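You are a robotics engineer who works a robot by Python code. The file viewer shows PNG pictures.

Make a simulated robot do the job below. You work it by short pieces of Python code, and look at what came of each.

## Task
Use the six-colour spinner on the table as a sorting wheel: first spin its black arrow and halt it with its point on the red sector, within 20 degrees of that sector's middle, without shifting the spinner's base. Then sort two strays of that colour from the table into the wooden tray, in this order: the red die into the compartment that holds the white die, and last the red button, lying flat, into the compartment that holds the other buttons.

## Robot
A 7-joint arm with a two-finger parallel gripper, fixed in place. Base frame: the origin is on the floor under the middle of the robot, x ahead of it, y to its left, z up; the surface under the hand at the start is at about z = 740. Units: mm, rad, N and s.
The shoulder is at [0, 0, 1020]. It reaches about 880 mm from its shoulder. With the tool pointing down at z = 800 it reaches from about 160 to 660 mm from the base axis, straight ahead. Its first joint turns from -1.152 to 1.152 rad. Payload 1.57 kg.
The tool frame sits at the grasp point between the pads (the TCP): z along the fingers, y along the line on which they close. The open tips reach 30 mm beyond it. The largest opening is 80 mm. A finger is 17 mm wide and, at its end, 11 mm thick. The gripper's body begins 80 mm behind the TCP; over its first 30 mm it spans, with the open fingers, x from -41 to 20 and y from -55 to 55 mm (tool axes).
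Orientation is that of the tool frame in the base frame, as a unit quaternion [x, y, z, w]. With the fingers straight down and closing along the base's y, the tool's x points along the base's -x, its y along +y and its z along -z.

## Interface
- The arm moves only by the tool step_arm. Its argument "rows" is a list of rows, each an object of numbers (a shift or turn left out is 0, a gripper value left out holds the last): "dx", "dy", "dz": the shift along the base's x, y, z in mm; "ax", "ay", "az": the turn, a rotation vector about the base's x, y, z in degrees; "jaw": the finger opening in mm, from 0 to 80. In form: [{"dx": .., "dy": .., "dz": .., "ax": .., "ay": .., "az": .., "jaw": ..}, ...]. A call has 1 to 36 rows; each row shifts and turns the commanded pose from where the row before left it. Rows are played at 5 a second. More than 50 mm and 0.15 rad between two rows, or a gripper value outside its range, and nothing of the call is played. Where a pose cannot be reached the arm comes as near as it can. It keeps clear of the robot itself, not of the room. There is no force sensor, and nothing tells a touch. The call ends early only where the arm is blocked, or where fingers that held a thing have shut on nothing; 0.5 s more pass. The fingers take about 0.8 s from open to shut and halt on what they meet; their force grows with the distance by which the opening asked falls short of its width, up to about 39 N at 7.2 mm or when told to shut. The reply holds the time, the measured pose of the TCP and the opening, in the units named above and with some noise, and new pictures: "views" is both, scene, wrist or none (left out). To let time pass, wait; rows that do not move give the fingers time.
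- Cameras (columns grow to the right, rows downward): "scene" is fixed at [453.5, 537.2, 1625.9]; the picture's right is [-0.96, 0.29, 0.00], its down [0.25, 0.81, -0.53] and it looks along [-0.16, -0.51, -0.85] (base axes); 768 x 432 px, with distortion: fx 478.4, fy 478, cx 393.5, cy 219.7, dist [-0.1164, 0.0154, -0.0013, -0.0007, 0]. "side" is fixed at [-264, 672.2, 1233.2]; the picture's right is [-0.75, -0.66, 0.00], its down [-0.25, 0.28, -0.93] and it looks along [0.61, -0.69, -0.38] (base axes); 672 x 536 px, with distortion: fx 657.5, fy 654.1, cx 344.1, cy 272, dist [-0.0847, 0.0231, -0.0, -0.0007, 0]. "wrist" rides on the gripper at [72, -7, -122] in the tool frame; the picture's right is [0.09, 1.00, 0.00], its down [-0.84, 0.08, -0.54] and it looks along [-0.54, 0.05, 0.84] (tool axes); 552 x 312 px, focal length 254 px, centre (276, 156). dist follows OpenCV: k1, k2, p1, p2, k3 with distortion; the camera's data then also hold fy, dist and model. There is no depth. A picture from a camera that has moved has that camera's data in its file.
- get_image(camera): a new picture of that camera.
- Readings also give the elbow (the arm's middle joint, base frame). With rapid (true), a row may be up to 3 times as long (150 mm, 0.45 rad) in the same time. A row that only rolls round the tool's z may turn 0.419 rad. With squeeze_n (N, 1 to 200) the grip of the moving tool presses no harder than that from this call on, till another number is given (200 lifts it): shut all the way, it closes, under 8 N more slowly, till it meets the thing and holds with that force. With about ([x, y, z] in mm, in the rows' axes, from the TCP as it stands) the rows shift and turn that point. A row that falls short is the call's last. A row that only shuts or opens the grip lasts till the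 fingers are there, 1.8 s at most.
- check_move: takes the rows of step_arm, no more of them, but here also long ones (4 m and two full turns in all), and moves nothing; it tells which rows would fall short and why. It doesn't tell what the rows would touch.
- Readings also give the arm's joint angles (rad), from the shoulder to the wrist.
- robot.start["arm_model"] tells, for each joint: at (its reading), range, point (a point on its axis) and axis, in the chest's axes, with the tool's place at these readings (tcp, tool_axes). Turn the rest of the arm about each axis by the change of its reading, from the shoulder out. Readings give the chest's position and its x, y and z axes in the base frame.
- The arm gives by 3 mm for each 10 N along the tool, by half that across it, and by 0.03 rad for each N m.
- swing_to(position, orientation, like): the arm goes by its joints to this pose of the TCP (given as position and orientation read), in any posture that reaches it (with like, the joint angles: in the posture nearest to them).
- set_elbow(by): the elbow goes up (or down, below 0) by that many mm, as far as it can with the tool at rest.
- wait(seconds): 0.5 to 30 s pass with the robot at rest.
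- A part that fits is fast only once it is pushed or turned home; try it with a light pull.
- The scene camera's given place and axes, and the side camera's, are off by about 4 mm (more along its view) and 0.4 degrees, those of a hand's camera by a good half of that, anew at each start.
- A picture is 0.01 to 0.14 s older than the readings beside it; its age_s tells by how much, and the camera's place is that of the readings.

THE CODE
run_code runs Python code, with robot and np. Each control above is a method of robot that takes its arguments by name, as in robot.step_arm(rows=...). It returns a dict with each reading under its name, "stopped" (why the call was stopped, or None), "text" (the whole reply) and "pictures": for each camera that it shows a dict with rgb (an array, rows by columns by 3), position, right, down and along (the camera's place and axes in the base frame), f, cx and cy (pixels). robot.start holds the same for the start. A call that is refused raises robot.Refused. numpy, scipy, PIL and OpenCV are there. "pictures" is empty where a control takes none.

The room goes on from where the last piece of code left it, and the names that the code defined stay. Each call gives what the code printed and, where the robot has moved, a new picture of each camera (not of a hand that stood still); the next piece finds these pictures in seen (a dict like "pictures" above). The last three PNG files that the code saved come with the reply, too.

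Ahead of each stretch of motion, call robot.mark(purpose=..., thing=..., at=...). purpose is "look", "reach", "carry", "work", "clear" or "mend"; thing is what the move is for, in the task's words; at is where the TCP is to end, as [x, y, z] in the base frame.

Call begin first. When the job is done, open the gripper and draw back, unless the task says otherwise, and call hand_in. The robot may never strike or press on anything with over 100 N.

Request:
begin()

```text
The code runs in /workdir/runs/start0.
time: 0.0
position: [493.5, -42.5, 951.1]
orientation: [0.0, 1.0, 0.0, 0.0]
grip_width: 80.2
joint angles: [0.086, 0.497, 0.232, 1.395, 0.0, 1.018, -0.086]
elbow: [233.5, -19.5, 1299.7]
chest position: [0.1, -1.1, 1019.7]
chest axes: [[1.0, 0.0, 0.0], [0.0, 1.0, 0.0], [0.0, 0.0, 1.0]]
at 0 s; pictures: scene, wrist, side
```

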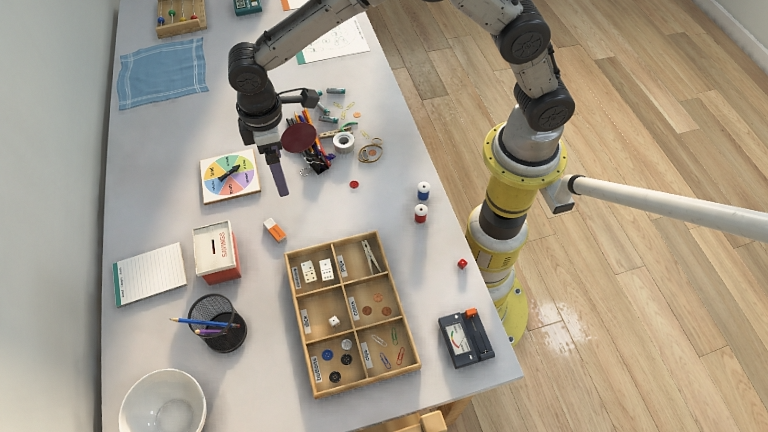

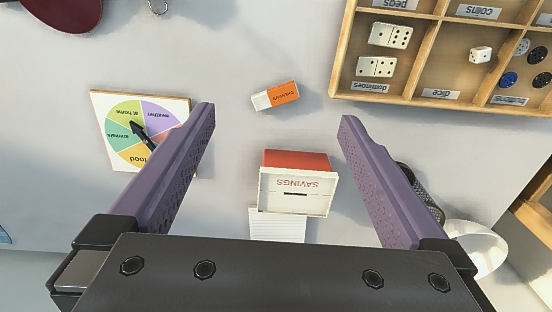

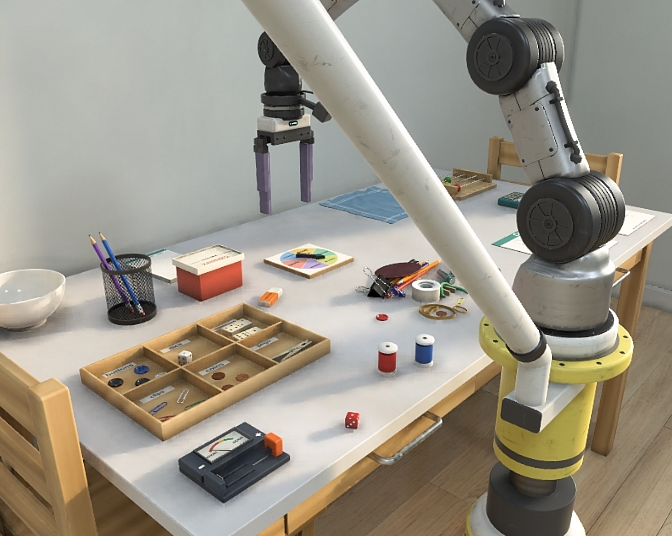

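```python
import cv2, json
from PIL import Image
s=robot.start
for k,v in s.items():
    if k!='pictures': print(k, v)
for n,p in s['pictures'].items():
    print(n,{k:(v if k!='rgb' else v.shape) for k,v in p.items()})
def crop(p,box,sc,name):
    im=Image.fromarray(p['rgb'] if isinstance(p,dict) else p).crop(box)
    im=im.resize((int(im.width*sc),int(im.height*sc)),Image.BICUBIC); im.save(name)
P=s['pictures']
crop(P['scene'],(180,130,300,220),8,'a.png')
crop(P['side'],(250,225,370,295),8,'b.png')
crop(P['wrist'],(80,75,220,190),7,'c.png')
```

```text
stopped None
text time: 0.0
position: [493.5, -42.5, 951.1]
orientation: [0.0, 1.0, 0.0, 0.0]
grip_width: 80.2
joint angles: [0.086, 0.497, 0.232, 1.395, 0.0, 1.018, -0.086]
elbow: [233.5, -19.5, 1299.7]
chest position: [0.1, -1.1, 1019.7]
chest axes: [[1.0, 0.0, 0.0], [0.0, 1.0, 0.0], [0.0, 0.0, 1.0]]
time 0.0
position [493.5, -42.5, 951.1]
orientation [0.0, 1.0, 0.0, 0.0]
grip_width 80.2
joint angles [0.086, 0.497, 0.232, 1.395, 0.0, 1.018, -0.086]
elbow [233.5, -19.5, 1299.7]
chest position [0.1, -1.1, 1019.7]
chest axes [[1.0, 0.0, 0.0], [0.0, 1.0, 0.0], [0.0, 0.0, 1.0]]
arm_model {'at': [0.0857, 0.49777, 0.23143, 1.39452, 0.0, 1.01788, -0.0857], 'range': [[-1.11701, 1.11701], [-1.46608, 2.05949], [-0.45379, 1.65806], [0.03491, 2.56563], [-2.86234, 2.86234], [-2.00713, 2.00713], [-3.00197, 3.00197]], 'point': [[0.0, 0.0, -118.0], [0.0, 0.0, 0.0], [87.9, -7.5, 162.4], [231.9, -19.9, 281.1], [325.7, -28.0, 256.7], [493.1, -42.3, 153.0], [493.1, -42.3, 87.0]], 'axis': [[0.0, 0.0, -1.0], [0.0856, 0.9963, 0.0], [0.0856, 0.9963, 0.0], [0.0856, 0.9963, 0.0], [0.8479, -0.0728, -0.5251], [0.0855, 0.9963, 0.0], [0.0, 0.0, -1.0]], 'slides': [False, False, False, False, False, False, False], 'tcp': [493.1, -42.4, -68.0], 'tool_axes':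 [[-1.0, 0.0, 0.0], [0.0, 1.0, 0.0], [0.0, 0.0, -1.0]]}
scene {'position': array([ 453.5,  537.2, 1625.9]), 'right': array([-0.9564,  0.2921,  0.    ]), 'down': array([ 0.2473,  0.8096, -0.5323]), 'along': array([-0.1555, -0.509 , -0.8466]), 'f': 478.4, 'cx': 393.5, 'cy': 219.7, 'fy': 478.0, 'dist': array([-0.1164,  0.0154, -0.0013, -0.0007,  0.    ]), 'model': 'radial', 'age_s': 0.115, 'rgb': (432, 768, 3)}
wrist {'position': array([ 421.3,  -48.8, 1073.1]), 'right': array([-9.210e-02,  9.957e-01,  1.000e-04]), 'down': array([0.8364, 0.0773, 0.5427]), 'along': array([ 0.5404,  0.05  , -0.84  ]), 'f': 253.5, 'cx': 276.0, 'cy': 156.0, 'age_s': 0.028, 'rgb': (312, 552, 3)}
side {'position': array([-264. ,  672.2, 1233.2]), 'right': array([-0.7485, -0.6631,  0.    ]), 'down': array([-0.2494,  0.2815, -0.9266]), 'along': array([ 0.6144, -0.6935, -0.3761]), 'f': 657.5, 'cx': 344.1, 'cy': 272.0, 'fy': 654.1, 'dist': array([-0.0847,  0.0231, -0.    , -0.0007,  0.    ]), 'model': 'radial', 'age_s': 0.126, 'rgb': (536, 672, 3)}
at 0 s; pictures: a.png, b.png, c.png
```

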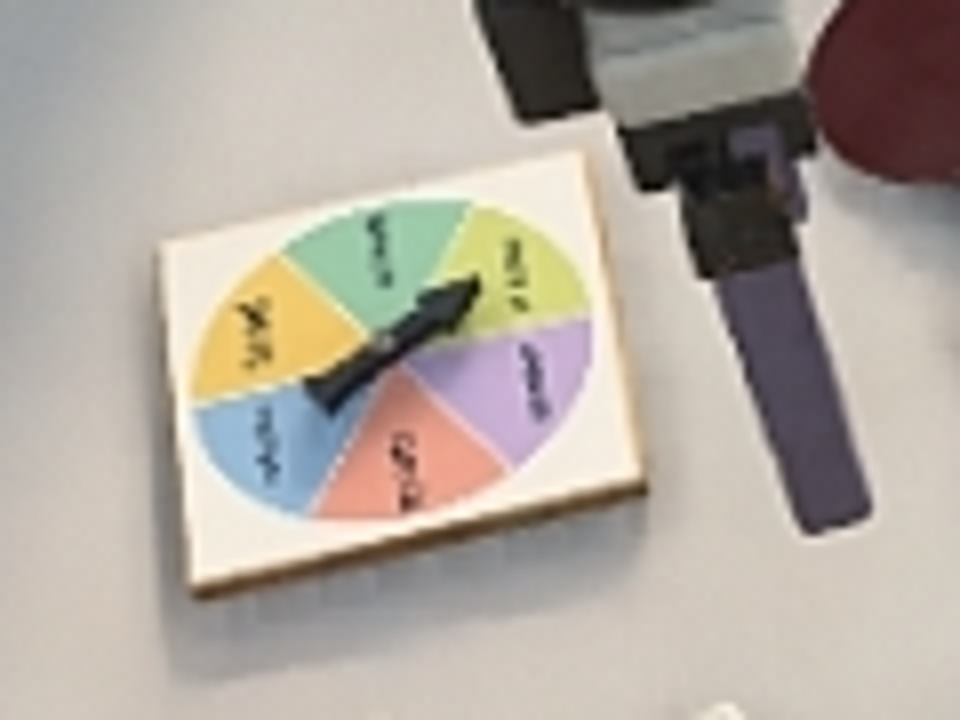

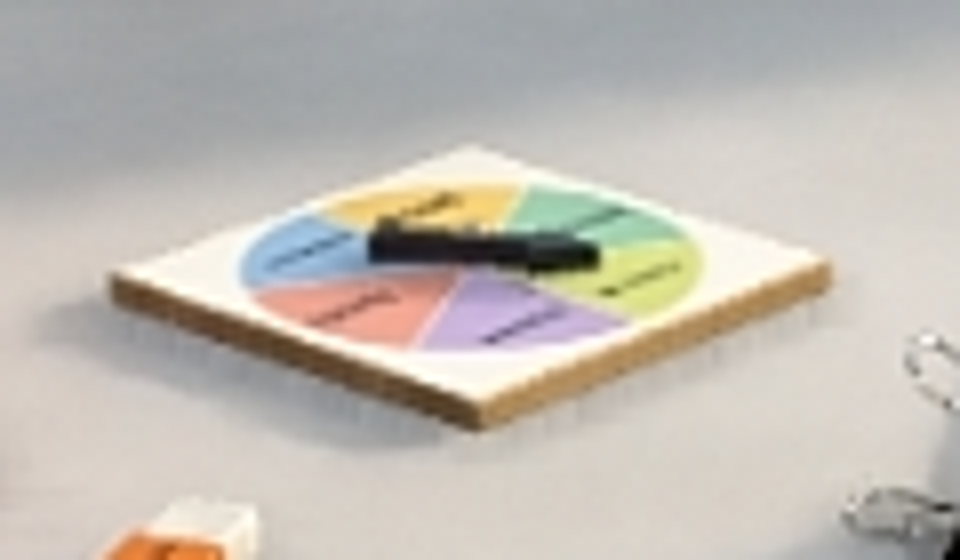

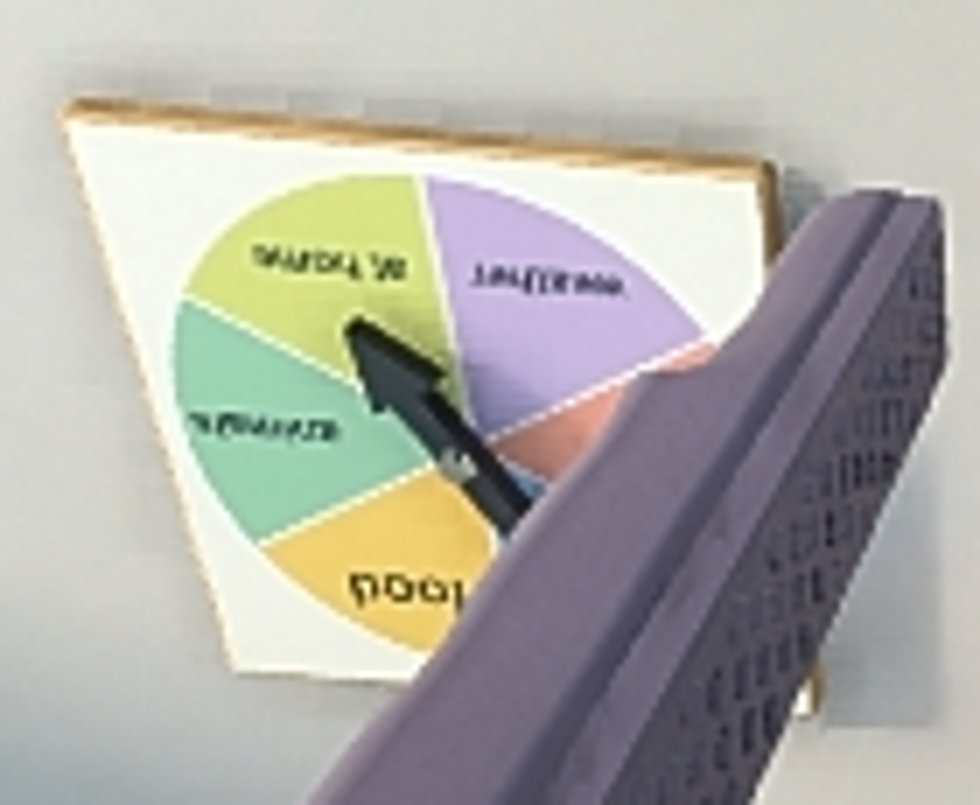

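```python
def K(p): return np.array([[p['f'],0,p['cx']],[0,p.get('fy',p['f']),p['cy']],[0,0,1.]])
def D(p): return np.array(p.get('dist',np.zeros(5)),float)
def Rm(p): return np.array([p['right'],p['down'],p['along']],float)
def ray(p,uv):
    n=cv2.undistortPointsIter(np.array([[uv]],float),K(p),D(p),None,None,(3,100,1e-9))[0,0]
    d=Rm(p).T@np.array([n[0],n[1],1]); return np.array(p['position'],float),d/np.linalg.norm(d)
def onz(p,uv,z):
    o,d=ray(p,uv); return o+d*(z-o[2])/d[2]
def proj(p,X):
    X=np.atleast_2d(np.array(X,float)); c=(X-p['position'])@Rm(p).T
    return cv2.projectPoints(c,np.zeros(3),np.zeros(3),K(p),D(p))[0][:,0].squeeze()
def tri(*obs):
    A=np.zeros((3,3));b=np.zeros(3);rs=[]
    for p,uv in obs:
        o,d=ray(p,uv);M=np.eye(3)-np.outer(d,d);A+=M;b+=M@o;rs.append((o,M))
    X=np.linalg.solve(A,b); return X,[round(float(np.linalg.norm(M@(X-o))),1) for o,M in rs]
np.set_printoptions(precision=2,suppress=True)
def uv(box,sc,xy): return (box[0]+(xy[0]+.5)/sc-.5, box[1]+(xy[1]+.5)/sc-.5)
S,Sd,W=P['scene'],P['side'],P['wrist']
a=lambda *xy:(S,uv((180,130),8,xy)); b=lambda *xy:(Sd,uv((250,225),8,xy)); c=lambda *xy:(W,uv((80,75),7,xy))
obs={'c_-x-y':[a(585,148),b(832,258),c(60,122)],'c_-x+y':[a(645,478),b(480,402),c(757,183)],'c_+x+y':[a(190,587),b(108,272)],'c_+x-y':[a(160,244),b(472,143),c(233,672)],
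'hub':[a(386,342),b(470,228),c(457,462)],'tip':[a(480,279),b(598,247),c(348,328)],
'red/pur':[a(512,470),b(415,350),c(708,340)],'red/blue':[a(312,517),b(243,291)],'pur/lg':[a(592,319),b(632,322),c(421,176)],'lg/g':[a(473,203),b(692,237),c(184,296)],'g/y':[a(279,251),b(528,184),c(260,545)]}
for k,o in obs.items(): print(k,*tri(*o),[onz(p,u,750)[:2] for p,u in o])
crop(S,(270,220,440,410),5,'a.png')
crop(Sd,(70,290,450,450),3,'b.png')
crop(S,(270,80,480,280),5,'c.png')
```

```text
c_-x-y [ 554.64 -280.33  755.21] [3.3, 1.8, 3.7] [array([ 558.56, -284.67]), array([ 566.47, -294.76]), array([ 552.74, -282.72])]
c_-x+y [ 555.14 -153.22  754.35] [3.1, 1.6, 3.8] [array([ 558.65, -155.93]), array([ 565.71, -163.62]), array([ 552.8 , -154.53])]
c_+x+y [ 687.66 -152.83  755.79] [0.4, 0.4] [array([ 689.33, -156.97]), array([ 699.42, -163.45])]
c_+x-y [ 683.72 -282.44  754.27] [3.2, 3.1, 5.5] [array([ 688.18, -286.75]), array([ 699.12, -297.04]), array([ 680.04, -283.02])]
hub [ 618.59 -216.01  764.27] [4.1, 3.1, 6.2] [array([ 625.43, -228.03]), array([ 652.37, -248.57]), array([ 620.08, -222.66])]
tip [ 589.97 -232.29  762.53] [3.6, 2.2, 5.1] [array([ 595.64, -243.3 ]), array([ 617.41, -260.49]), array([ 590.84, -238.55])]
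red/pur [ 590.74 -167.07  753.72] [3.8, 2.1, 5.1] [array([ 595.2 , -170.21]), array([ 601.6 , -177.34]), array([ 586.9 , -167.44])]
red/blue [ 651.54 -166.15  756.11] [0.1, 0.1] [array([ 652.97, -170.93]), array([ 663.35, -177.13])]
pur/lg [ 561.05 -214.77  755.01] [3.9, 2.4, 5.6] [array([ 565.41, -218.07]), array([ 574.3 , -226.97]), array([ 557.26, -217.81])]
lg/g [ 589.51 -267.12  755.88] [3.7, 2.0, 5.1] [array([ 594.2 , -273.38]), array([ 604.09, -282.26]), array([ 586.74, -269.21])]
g/y [ 648.22 -267.39  755.27] [3.7, 2.9, 5.8] [array([ 653.17, -272.73]), array([ 664.57, -283.28]), array([ 644.84, -268.62])]
at 0 s; pictures: a.png, b.png, c.png
```

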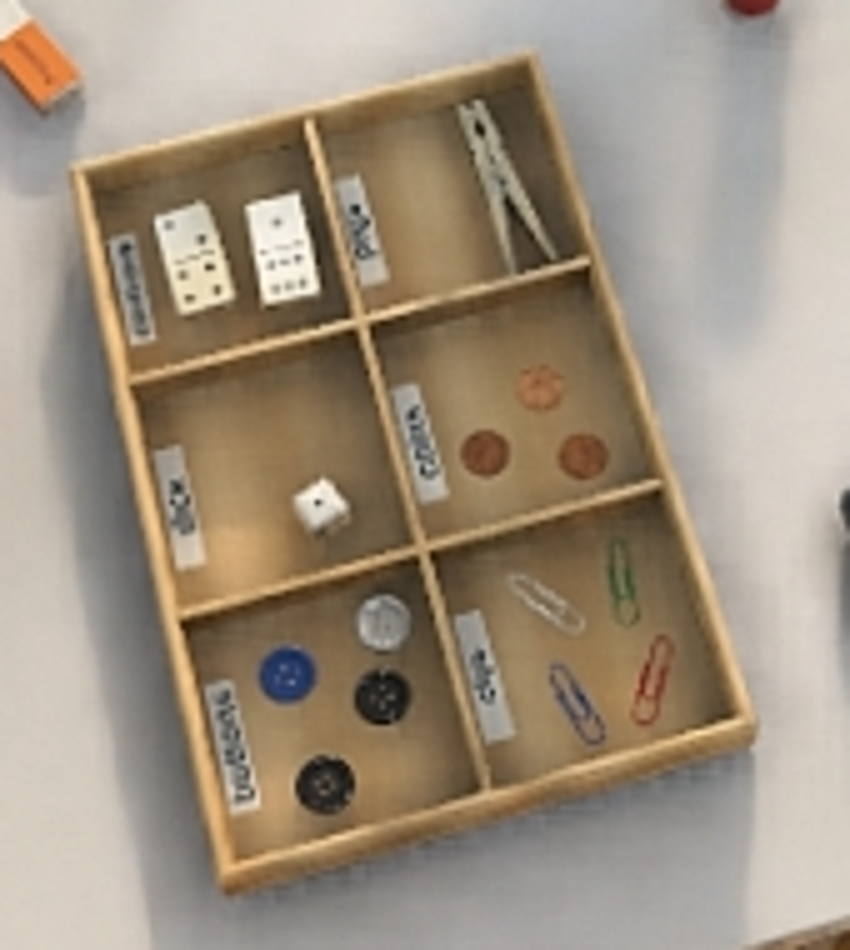

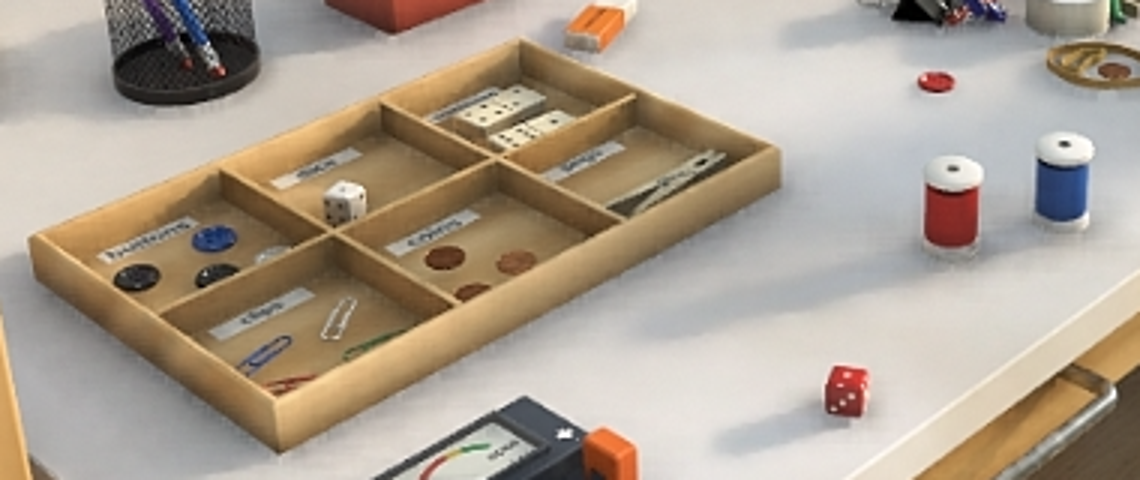

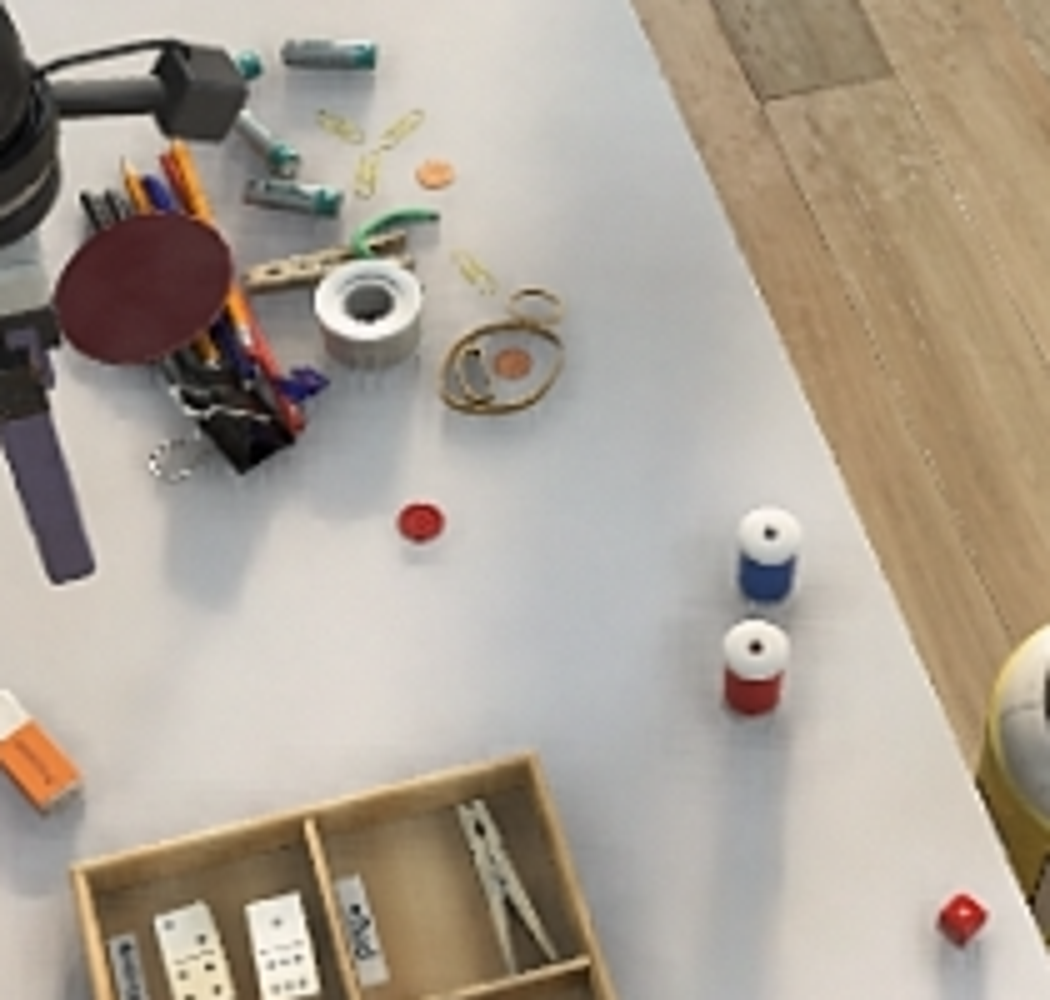

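```python
def avg(cam,n=5):
    ps=[robot.get_image(camera=cam) for _ in range(n)]
    p=dict(ps[-1]['pictures'][cam]); p['rgb']=np.mean([q['pictures'][cam]['rgb'] for q in ps],0).round().astype(np.uint8)
    for k in ('position','right','down','along'): p[k]=np.mean([q['pictures'][cam][k] for q in ps],0)
    return p
r=robot.get_image(camera='scene'); print(r['text'])
S0,Sd0,W0=avg('scene'),avg('side'),avg('wrist')
print(W0['position'],W0['along'])
crop(S0,(245,135,315,205),12,'a.png')
crop(Sd0,(245,135,325,220),11,'b.png')
crop(W0,(0,0,552,312),3,'c.png')
```

```text
taken
[ 421.3  -48.8 1073.1] [ 0.54  0.05 -0.84]
at 0 s; pictures: a.png, b.png, c.png
```

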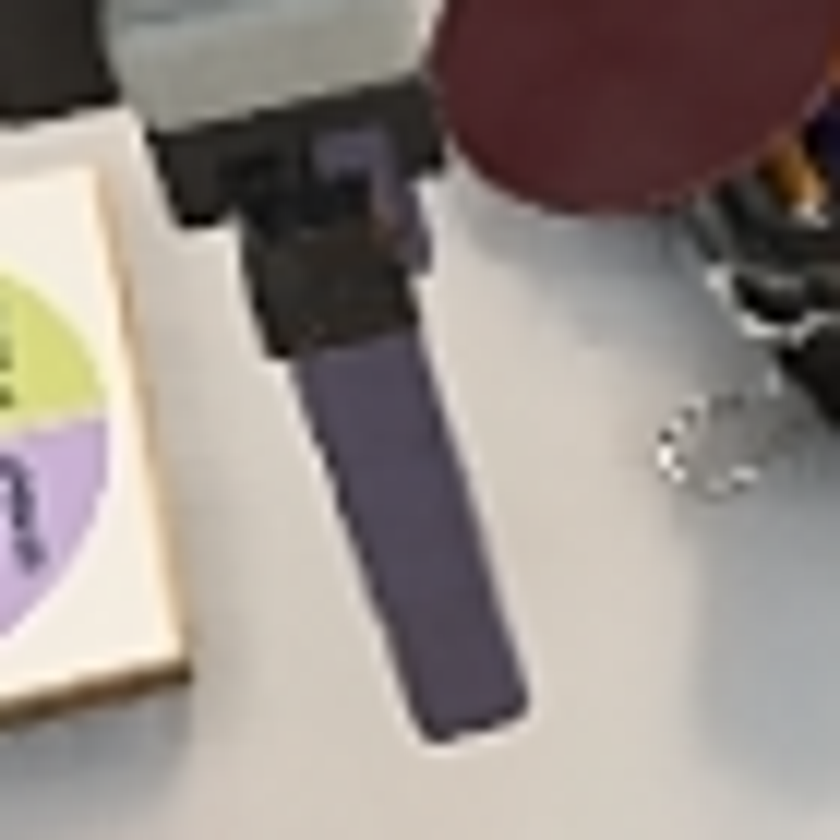

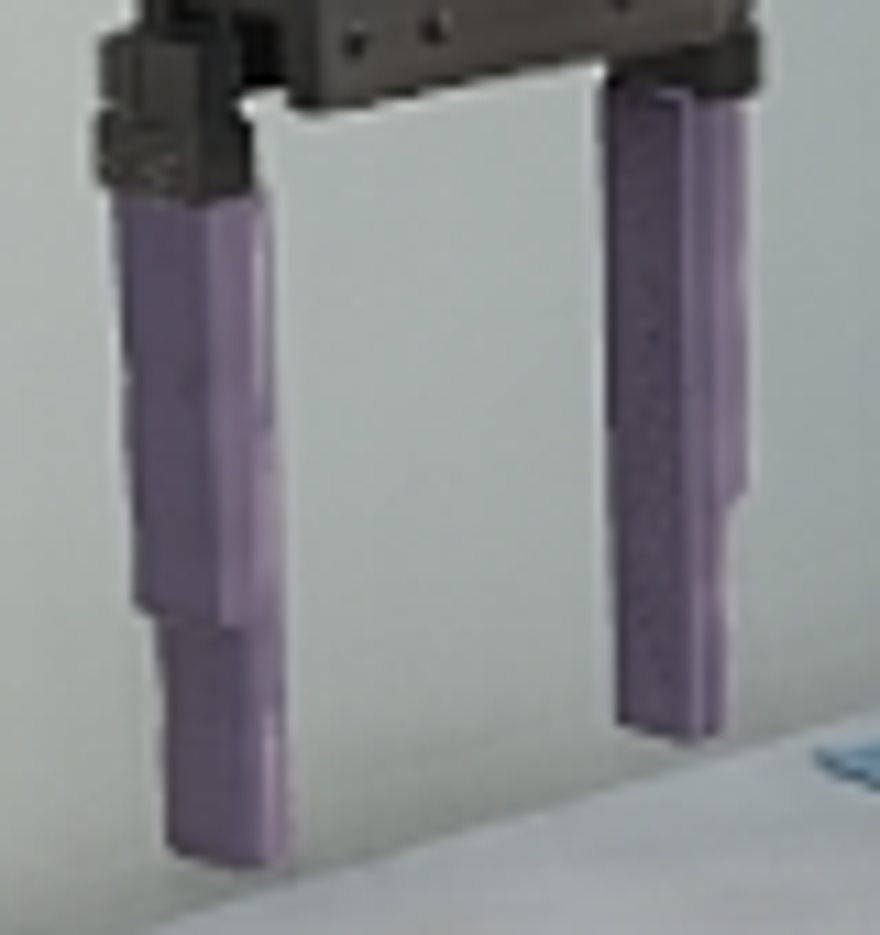

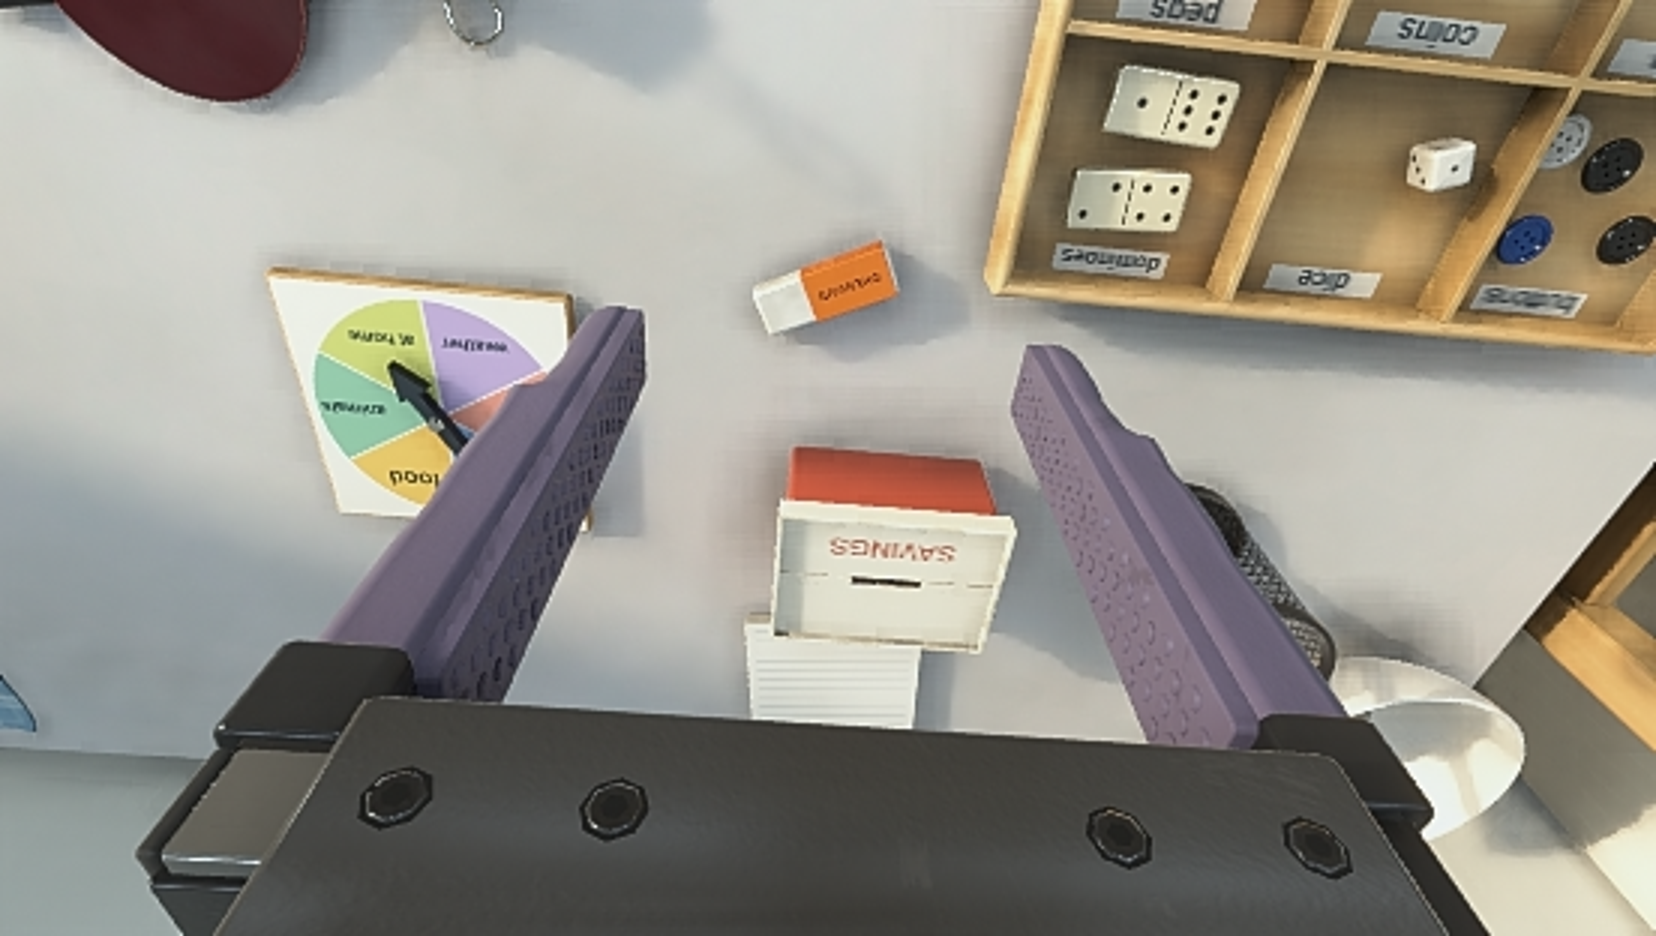

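```python
from scipy.spatial.transform import Rotation as Rot
from scipy.optimize import least_squares
def tag(p,cam,r=None):
    p=dict(p);p['cam']=cam
    if r is not None: p['tcp']=np.array(r['position'],float);p['Rt']=Rot.from_quat(r['orientation']).as_matrix()
    return p
S0=tag(S0,'scene');Sd0=tag(Sd0,'side');W0=tag(W0,'wrist',s)
cal={k:np.zeros(6) for k in('scene','side','wrist')}
def fix(p,cl=None):
    e=(cl or cal)[p['cam']];q=dict(p);t,w=e[:3],e[3:]
    if p['cam']=='wrist': t=p['Rt']@t;w=p['Rt']@w
    R=Rot.from_rotvec(w).as_matrix();q['position']=p['position']+t
    for k in('right','down','along'):q[k]=R@p[k]
    return q
def mk(p,box,sc): return lambda *xy:(p,uv(box,sc,xy))
a=mk(S0,(180,130),8);b=mk(Sd0,(250,225),8);c=mk(W0,(80,75),7)
a2=mk(S0,(270,220),5);b2=mk(Sd0,(70,290),3);c2=mk(W0,(0,0),3);a3=mk(S0,(270,80),5)
OBS={'c--':[a(585,148),b(832,258),c(60,120)],'c-+':[a(645,478),b(480,402),c(759,180)],'c++':[a(190,587),b(108,272)],'c+-':[a(160,244),b(472,143),c(233,672)],
'hub':[a(386,342),b(470,228),c(457,462)],
'r/p':[a(512,470),b(415,350),c(708,340)],'r/b':[a(312,517),b(243,291)],'p/lg':[a(592,319),b(632,322),c(421,176)],'lg/g':[a(473,203),b(692,237),c(184,296)],'g/y':[a(279,251),b(528,184),c(260,545)],
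'x1':[a2(360,322),b2(497,156),c2(1322,55)],'x2':[a2(421,549),b2(336,231),c2(1577,83)],
't+-':[a2(73,167),b2(521,39)],'t--':[a2(535,52),b2(781,147)],'t-+':[a2(757,722),b2(277,404)],'t++':[a2(221,873),b2(27,238)],
'wdie':[a2(318,502),b2(344,187),c2(1454,168)],'blue':[a2(288,674),b2(213,238),c2(1525,239)],'blk1':[a2(325,785),b2(137,276),c2(1628,239)],
'blk2':[a2(382,697),c2(1612,165)],'dom':[a2(277,222),c2(1142,103)],
'btn':[a3(421,521),b2(936,80)],'spb':[a3(769,533),b2(1065,144)],'spr':[a3(755,647),b2(954,168)],'rdie':[a3(962,912),b2(847,374)]}
T0=np.array(s['position']);fa=mk(S0,(245,135),12);fb=mk(Sd0,(245,135),11)
KN=[(fa(477,730),T0+[0,51,-30]),(fb(215,857),T0+[0,51,-30]),(fb(655,733),T0+[0,-40.1,-30]),(c2(645,344),T0+[0,-40.1,-30]),(c2(1019,379),T0+[0,40.1,-30])]
def ba(verbose=True):
    global cal,PT
    names=list(OBS);X0=np.array([tri(*[(fix(p),u) for p,u in OBS[n]])[0] for n in names])
    def un(x): return {k:x[6*i:6*i+6] for i,k in enumerate(('scene','side','wrist'))},x[18:].reshape(-1,3)
    def f(x):
        cl,X=un(x);r=[];cache={}
        def F(p):
            if id(p) not in cache: cache[id(p)]=fix(p,cl)
            return cache[id(p)]
        for k,m in(('scene',1),('side',1),('wrist',.55)): r+=list(cl[k][:3]/(3.5*m))+list(cl[k][3:]/(0.006*m))
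        for n,Xi in zip(names,X):
            for p,u in OBS[n]: r+=list((proj(F(p),Xi)-u)/0.5)
        for (p,u),Xk in KN: r+=list((proj(F(p),Xk)-u)/0.7)
        d=dict(zip(names,X));zs=np.array([d[n][2] for n in('c--','c-+','c++','c+-','r/p','r/b','p/lg','lg/g','g/y')]);r+=list((zs-zs.mean())/0.3)
        return np.array(r)
    x0=np.r_[cal['scene'],cal['side'],cal['wrist'],X0.ravel()]
    o=least_squares(f,x0,loss='soft_l1',x_scale='jac');cal,X=un(o.x);PT=dict(zip(names,X))
    cov=np.linalg.inv(o.jac.T@o.jac);sd=np.sqrt(np.diag(cov))[18:].reshape(-1,3)
    if verbose:
        for k in cal: print(k,cal[k][:3],np.degrees(cal[k][3:]))
        for i,n in enumerate(names): print(n,PT[n],'sd',sd[i],[round(float(np.linalg.norm(proj(fix(p),PT[n])-u)),1) for p,u in OBS[n]])
        print([(proj(fix(p),Xk)-u).round(1) for (p,u),Xk in KN])
ba()
for z in (860,820,785):
    print(robot.check_move(rows=[dict(dx=618-493.5,dy=-217+42.5,dz=z-951.1,az=30)])['text'])
```

```text
scene [-1.28  0.37  0.33] [0.07 0.48 0.42]
side [ 1.69  1.38 -3.34] [-0.01  0.4  -0.08]
wrist [-2.55 -1.13  1.04] [-0.03 -0.07 -0.06]
c-- [ 556.73 -286.03  745.36] sd [1.41 1.9  1.83] [0.2, 0.3, 0.2]
c-+ [ 556.21 -156.22  745.38] sd [1.33 1.25 1.81] [0.3, 0.3, 0.4]
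c++ [ 686.46 -155.19  745.37] sd [1.82 1.82 1.83] [0.2, 0.2]
c+- [ 686.11 -286.43  745.37] sd [1.92 1.97 1.84] [0.2, 0.2, 0.1]
hub [ 620.42 -220.19  755.02] sd [1.86 1.86 2.4 ] [0.4, 0.4, 0.5]
r/p [ 591.85 -169.82  745.35] sd [1.41 1.34 1.82] [0.2, 0.4, 0.2]
r/b [ 650.52 -169.03  745.39] sd [1.78 2.01 1.83] [0.5, 0.4]
p/lg [ 562.35 -220.12  745.36] sd [1.39 1.68 1.83] [0.5, 1.0, 0.5]
lg/g [ 592.01 -272.69  745.4 ] sd [1.51 1.83 1.84] [0.3, 0.2, 0.1]
g/y [ 650.82 -272.1   745.39] sd [1.75 1.87 1.84] [0.1, 0.3, 0.1]
x1 [431.06 130.42 759.34] sd [1.03 1.03 1.4 ] [0.4, 0.2, 0.1]
x2 [430.89 228.2  758.99] sd [1.18 1.19 1.45] [0.3, 0.4, 0.2]
t+- [528.91  30.87 759.33] sd [1.44 1.5  1.78] [0.2, 0.1]
t-- [330.97  30.56 761.  ] sd [1.29 1.63 1.77] [0.3, 0.2]
t-+ [330.4  328.28 762.56] sd [1.54 1.44 1.8 ] [0.0, 0.0]
t++ [529.39 329.91 760.11] sd [1.65 1.68 1.95] [2.1, 0.5]
wdie [463.71 199.56 758.33] sd [1.13 1.11 1.42] [0.1, 0.1, 0.1]
blue [490.5  257.35 743.86] sd [1.27 1.21 1.54] [0.1, 0.2, 0.1]
blk1 [486.35 301.17 744.13] sd [1.35 1.28 1.61] [0.3, 0.2, 0.1]
blk2 [458.54 275.29 743.42] sd [1.29 1.38 1.77] [0.0, 0.0]
dom [453.29  73.83 750.28] sd [1.02 1.01 1.86] [0.1, 0.0]
btn [ 345.81 -114.31  740.91] sd [1.37 1.94 1.99] [0.1, 0.1]
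spb [205.89 -36.22 780.96] sd [1.31 1.89 1.95] [0.0, 0.0]
spr [230.67  19.09 781.3 ] sd [1.29 1.73 1.85] [0.1, 0.0]
rdie [183.05 150.65 754.81] sd [1.42 1.65 1.93] [0.0, 0.0]
[array([0.6, 0.1]), array([-0.6, -0. ]), array([-0.1, -0.5]), array([0.4, 0.5]), array([-1.4, -0.7])]
every row is in reach
every row is in reach
every row is in reach
at 0 s; pictures: scene, wrist, side
```

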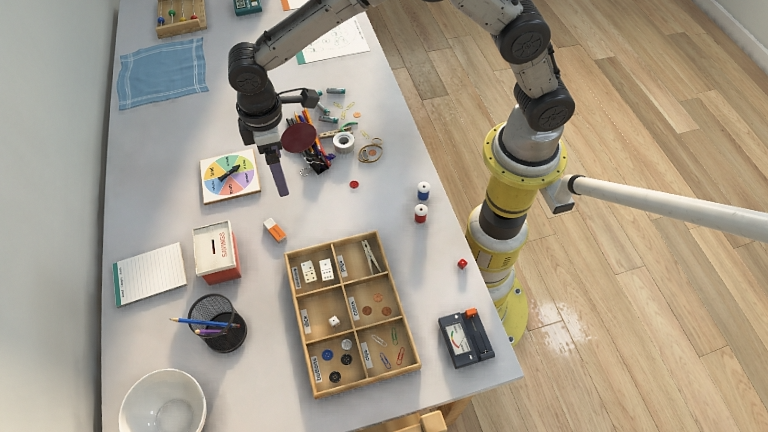

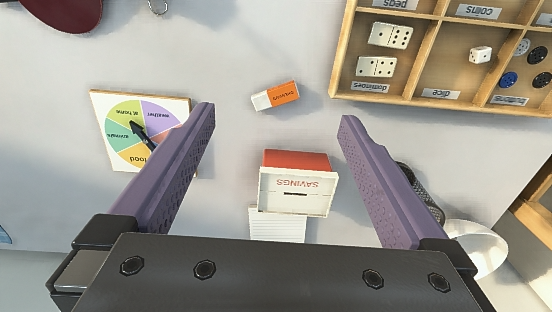

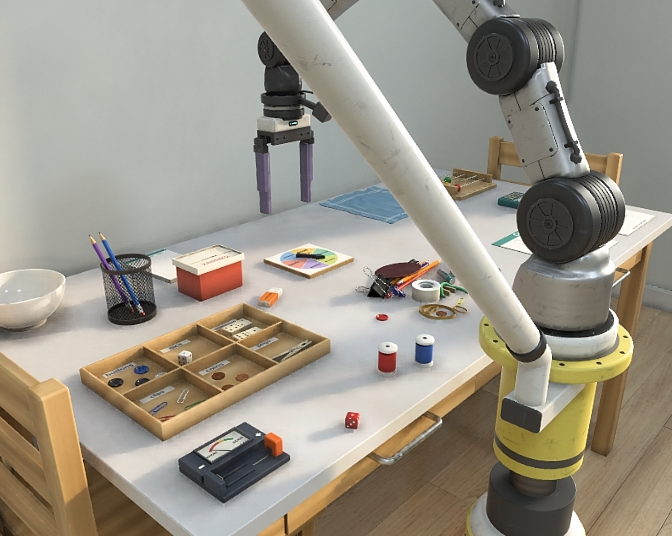

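```python
def rect(p,cx,cy,z,half,res=6,grid=10):
    # top view: right = +x, up = +y
    q=fix(p);n=int(2*half*res)
    xs=cx-half+(np.arange(n)+.5)/res;ys=cy+half-(np.arange(n)+.5)/res
    X,Y=np.meshgrid(xs,ys);pts=np.c_[X.ravel(),Y.ravel(),np.full(X.size,z)]
    c_=(pts-q['position'])@Rm(q).T;x=c_[:,0]/c_[:,2];y=c_[:,1]/c_[:,2];k1,k2,p1,p2,k3=D(q);r2=x*x+y*y;g=1+k1*r2+k2*r2**2+k3*r2**3
    xd=x*g+2*p1*x*y+p2*(r2+2*x*x);yd=y*g+p1*(r2+2*y*y)+2*p2*x*y;Kk=K(q)
    im=cv2.remap(p['rgb'],(Kk[0,0]*xd+Kk[0,2]).reshape(n,n).astype(np.float32),(Kk[1,1]*yd+Kk[1,2]).reshape(n,n).astype(np.float32),cv2.INTER_CUBIC)
    if grid:
        ov=im.copy()
        for gx in np.arange(np.ceil((cx-half)/grid)*grid,cx+half,grid):
            i=int((gx-cx+half)*res);cv2.line(ov,(i,0),(i,n),(0,255,255),1);cv2.putText(im,str(int(gx)),(i+2,12),0,.4,(0,0,255));cv2.putText(ov,str(int(gx)),(i+2,12),0,.4,(0,0,255))
        for gy in np.arange(np.ceil((cy-half)/grid)*grid,cy+half,grid):
            i=int((cy+half-gy)*res);cv2.line(ov,(0,i),(n,i),(0,255,255),1);cv2.putText(im,str(int(gy)),(2,i-2),0,.4,(0,0,255));cv2.putText(ov,str(int(gy)),(2,i-2),0,.4,(0,0,255))
        im=cv2.addWeighted(im,.6,ov,.4,0)
    return im
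def save(name,*ims): Image.fromarray(np.hstack(ims)).save(name)
save('a.png',rect(S0,621,-221,754,45,7),rect(W0,621,-221,754,45,7))
save('b.png',rect(S0,183,151,755,25,10),rect(Sd0,183,151,755,25,10))
save('c.png',rect(S0,346,-114,741,25,10),rect(Sd0,346,-114,741,25,10))
for x,y in((621,-221),(623,-222),(625,-223)):
    print(robot.check_move(rows=[dict(dx=x-493.5,dy=y+42.5,dz=815-951.1,az=30),dict(dz=-37),dict(az=-130),dict(dz=40)])['text'])
```

```text
every row is in reach
every row is in reach
every row is in reach
at 0 s; pictures: scene, wrist, side, a.png, b.png, c.png
```

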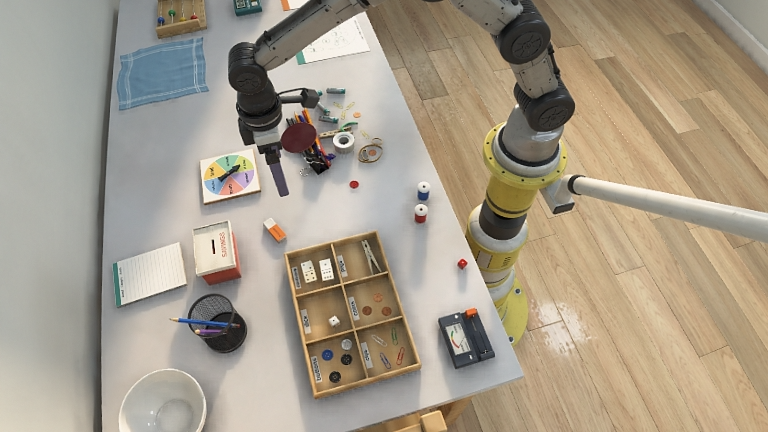

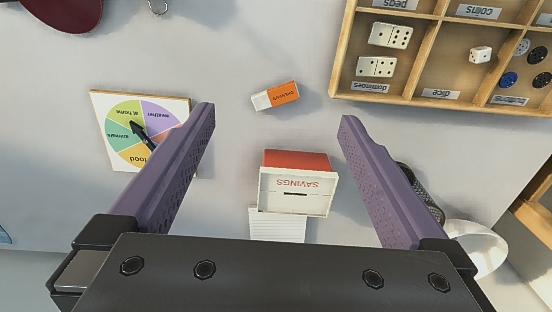

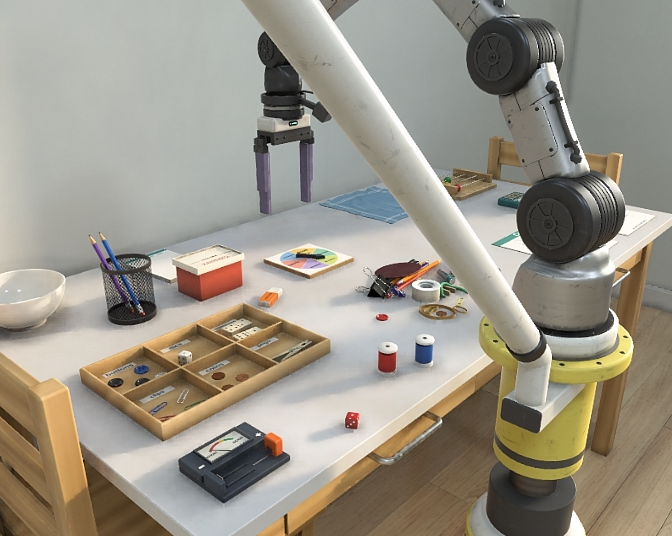

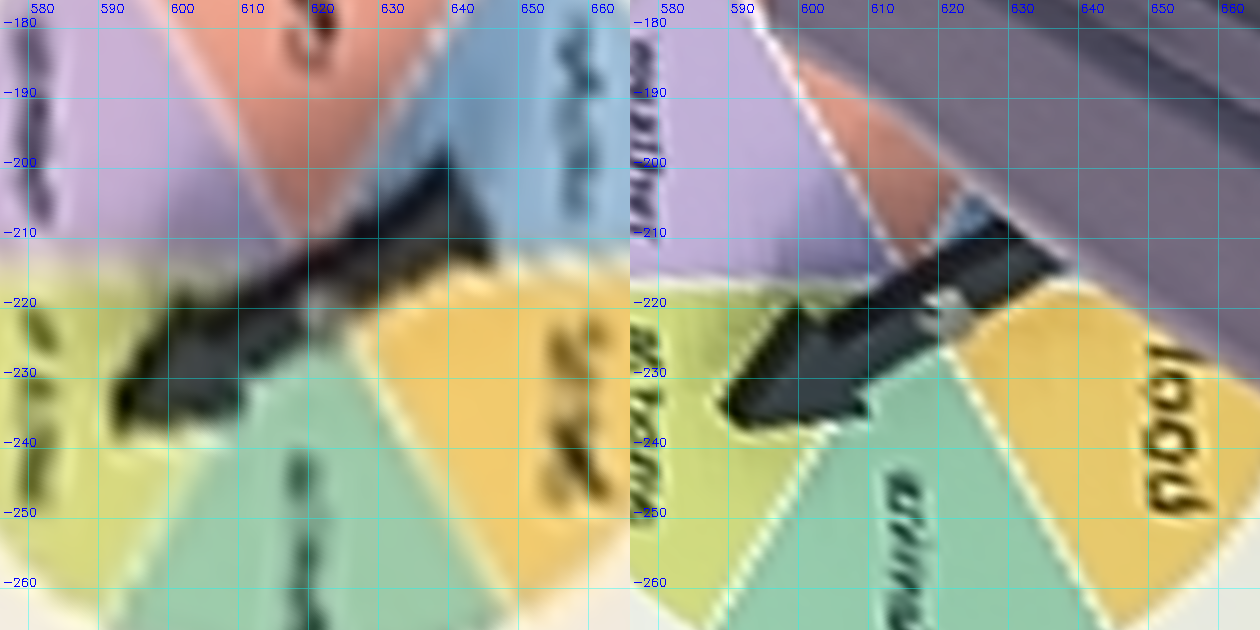

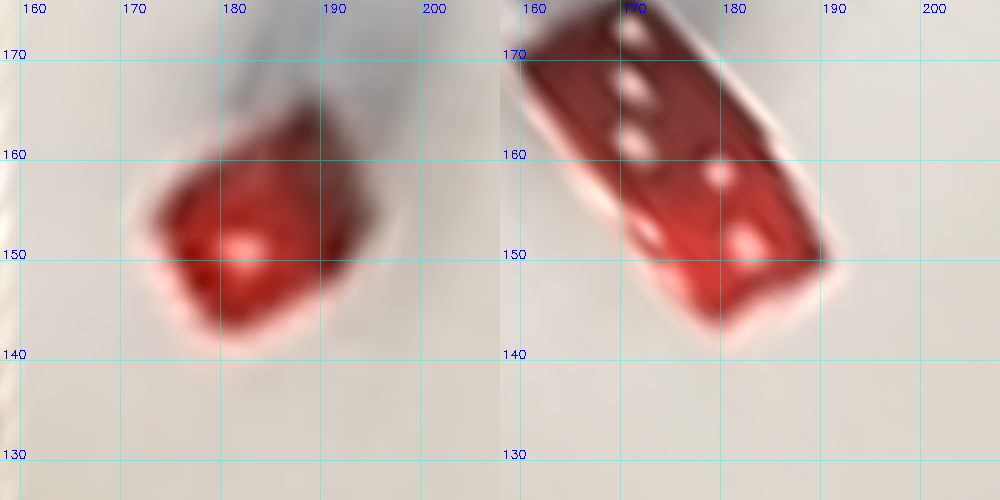

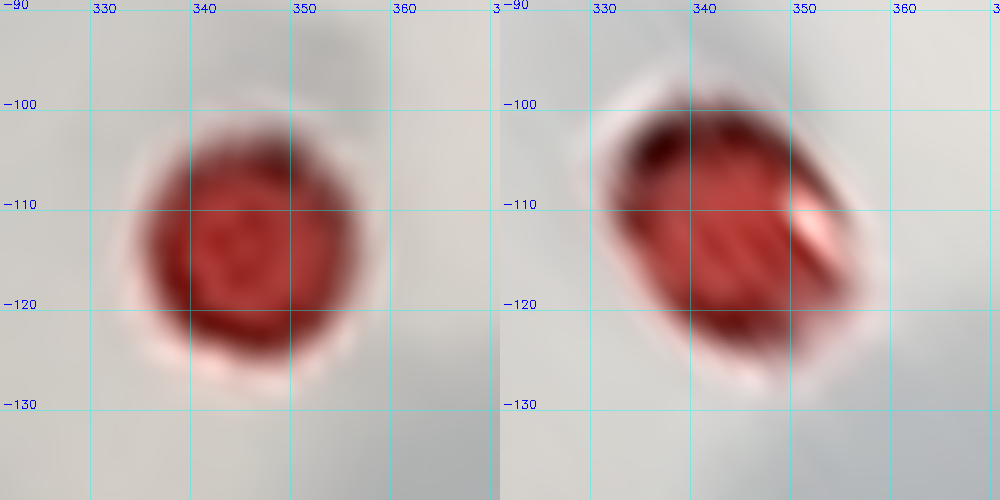

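```python
cmd=np.array([493.3,-42.45,951.4,0.]);jaw=80.
from scipy.interpolate import PchipInterpolator
def plan(wps,n,j=None,jspan=(0,1)):
    """smooth path through waypoints [x,y,z,yaw]"""
    Wp=np.vstack([cmd]+[np.array(w,float) for w in wps])
    d=np.r_[0,np.cumsum(np.linalg.norm(np.diff(Wp,axis=0)*[1,1,1,1.0],axis=1))];d/=d[-1]
    t=np.arange(n+1)/n;u=t*t*(3-2*t)
    Q=PchipInterpolator(d,Wp)(u);rows=[]
    for i,e in enumerate(np.diff(Q,axis=0)):
        r=dict(dx=float(e[0]),dy=float(e[1]),dz=float(e[2]),az=float(e[3]))
        if j is not None: r['jaw']=float(jaw+(j-jaw)*np.clip((t[i+1]-jspan[0])/(jspan[1]-jspan[0]),0,1))
        rows.append(r)
    return rows,Q
def go(wps,n,j=None,jspan=(0,1),**kw):
    global cmd,jaw,last
    rows,Q=plan(wps,n,j,jspan)
    ck=robot.check_move(rows=rows)['text']
    if 'every row is in reach' not in ck: print(ck);return None
    last=robot.step_arm(rows=rows,**kw);cmd=Q[-1].copy()
    if j is not None: jaw=j
    print(last['text'],'\nstopped',last['stopped'],'cmd',cmd);return last
def shots(n=4):
    return tag(avg('scene',n),'scene'),tag(avg('side',n),'side'),tag(avg('wrist',n),'wrist',last)
robot.mark(purpose='reach',thing="spinner's black arrow",at=[621,-221,779])
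go([[621,-221,808,28]],11,j=30)
S1,Sd1,W1=shots();r1=last
print(W1['position'],W1['along'],W1['right'])
crop(W1,(0,0,552,312),3,'a.png');crop(S1,(180,110,300,220),8,'b.png');crop(Sd1,(250,205,370,295),8,'c.png')
```

```text
time: 2.6
position: [621.2, -221.4, 808.9]
orientation: [-0.242, 0.97, 0.002, -0.001]
grip_width: 30.0
joint angles: [0.342, 1.435, -0.075, 0.401, 0.002, 1.388, -0.831]
elbow: [348.2, -124.8, 1057.0]
joints allow a turn about the tool's z of: [3.84, -2.094]
chest position: [0.1, -1.1, 1019.7]
chest axes: [[1.0, 0.0, 0.0], [0.0, 1.0, 0.0], [0.0, 0.0, 1.0]] 
stopped None cmd [ 621. -221.  808.   28.]
[ 561.5 -261.7  929.3] [ 0.45  0.3  -0.84] [-0.55  0.84  0.01]
at 3 s; pictures: scene, wrist, side, a.png, b.png, c.png
```

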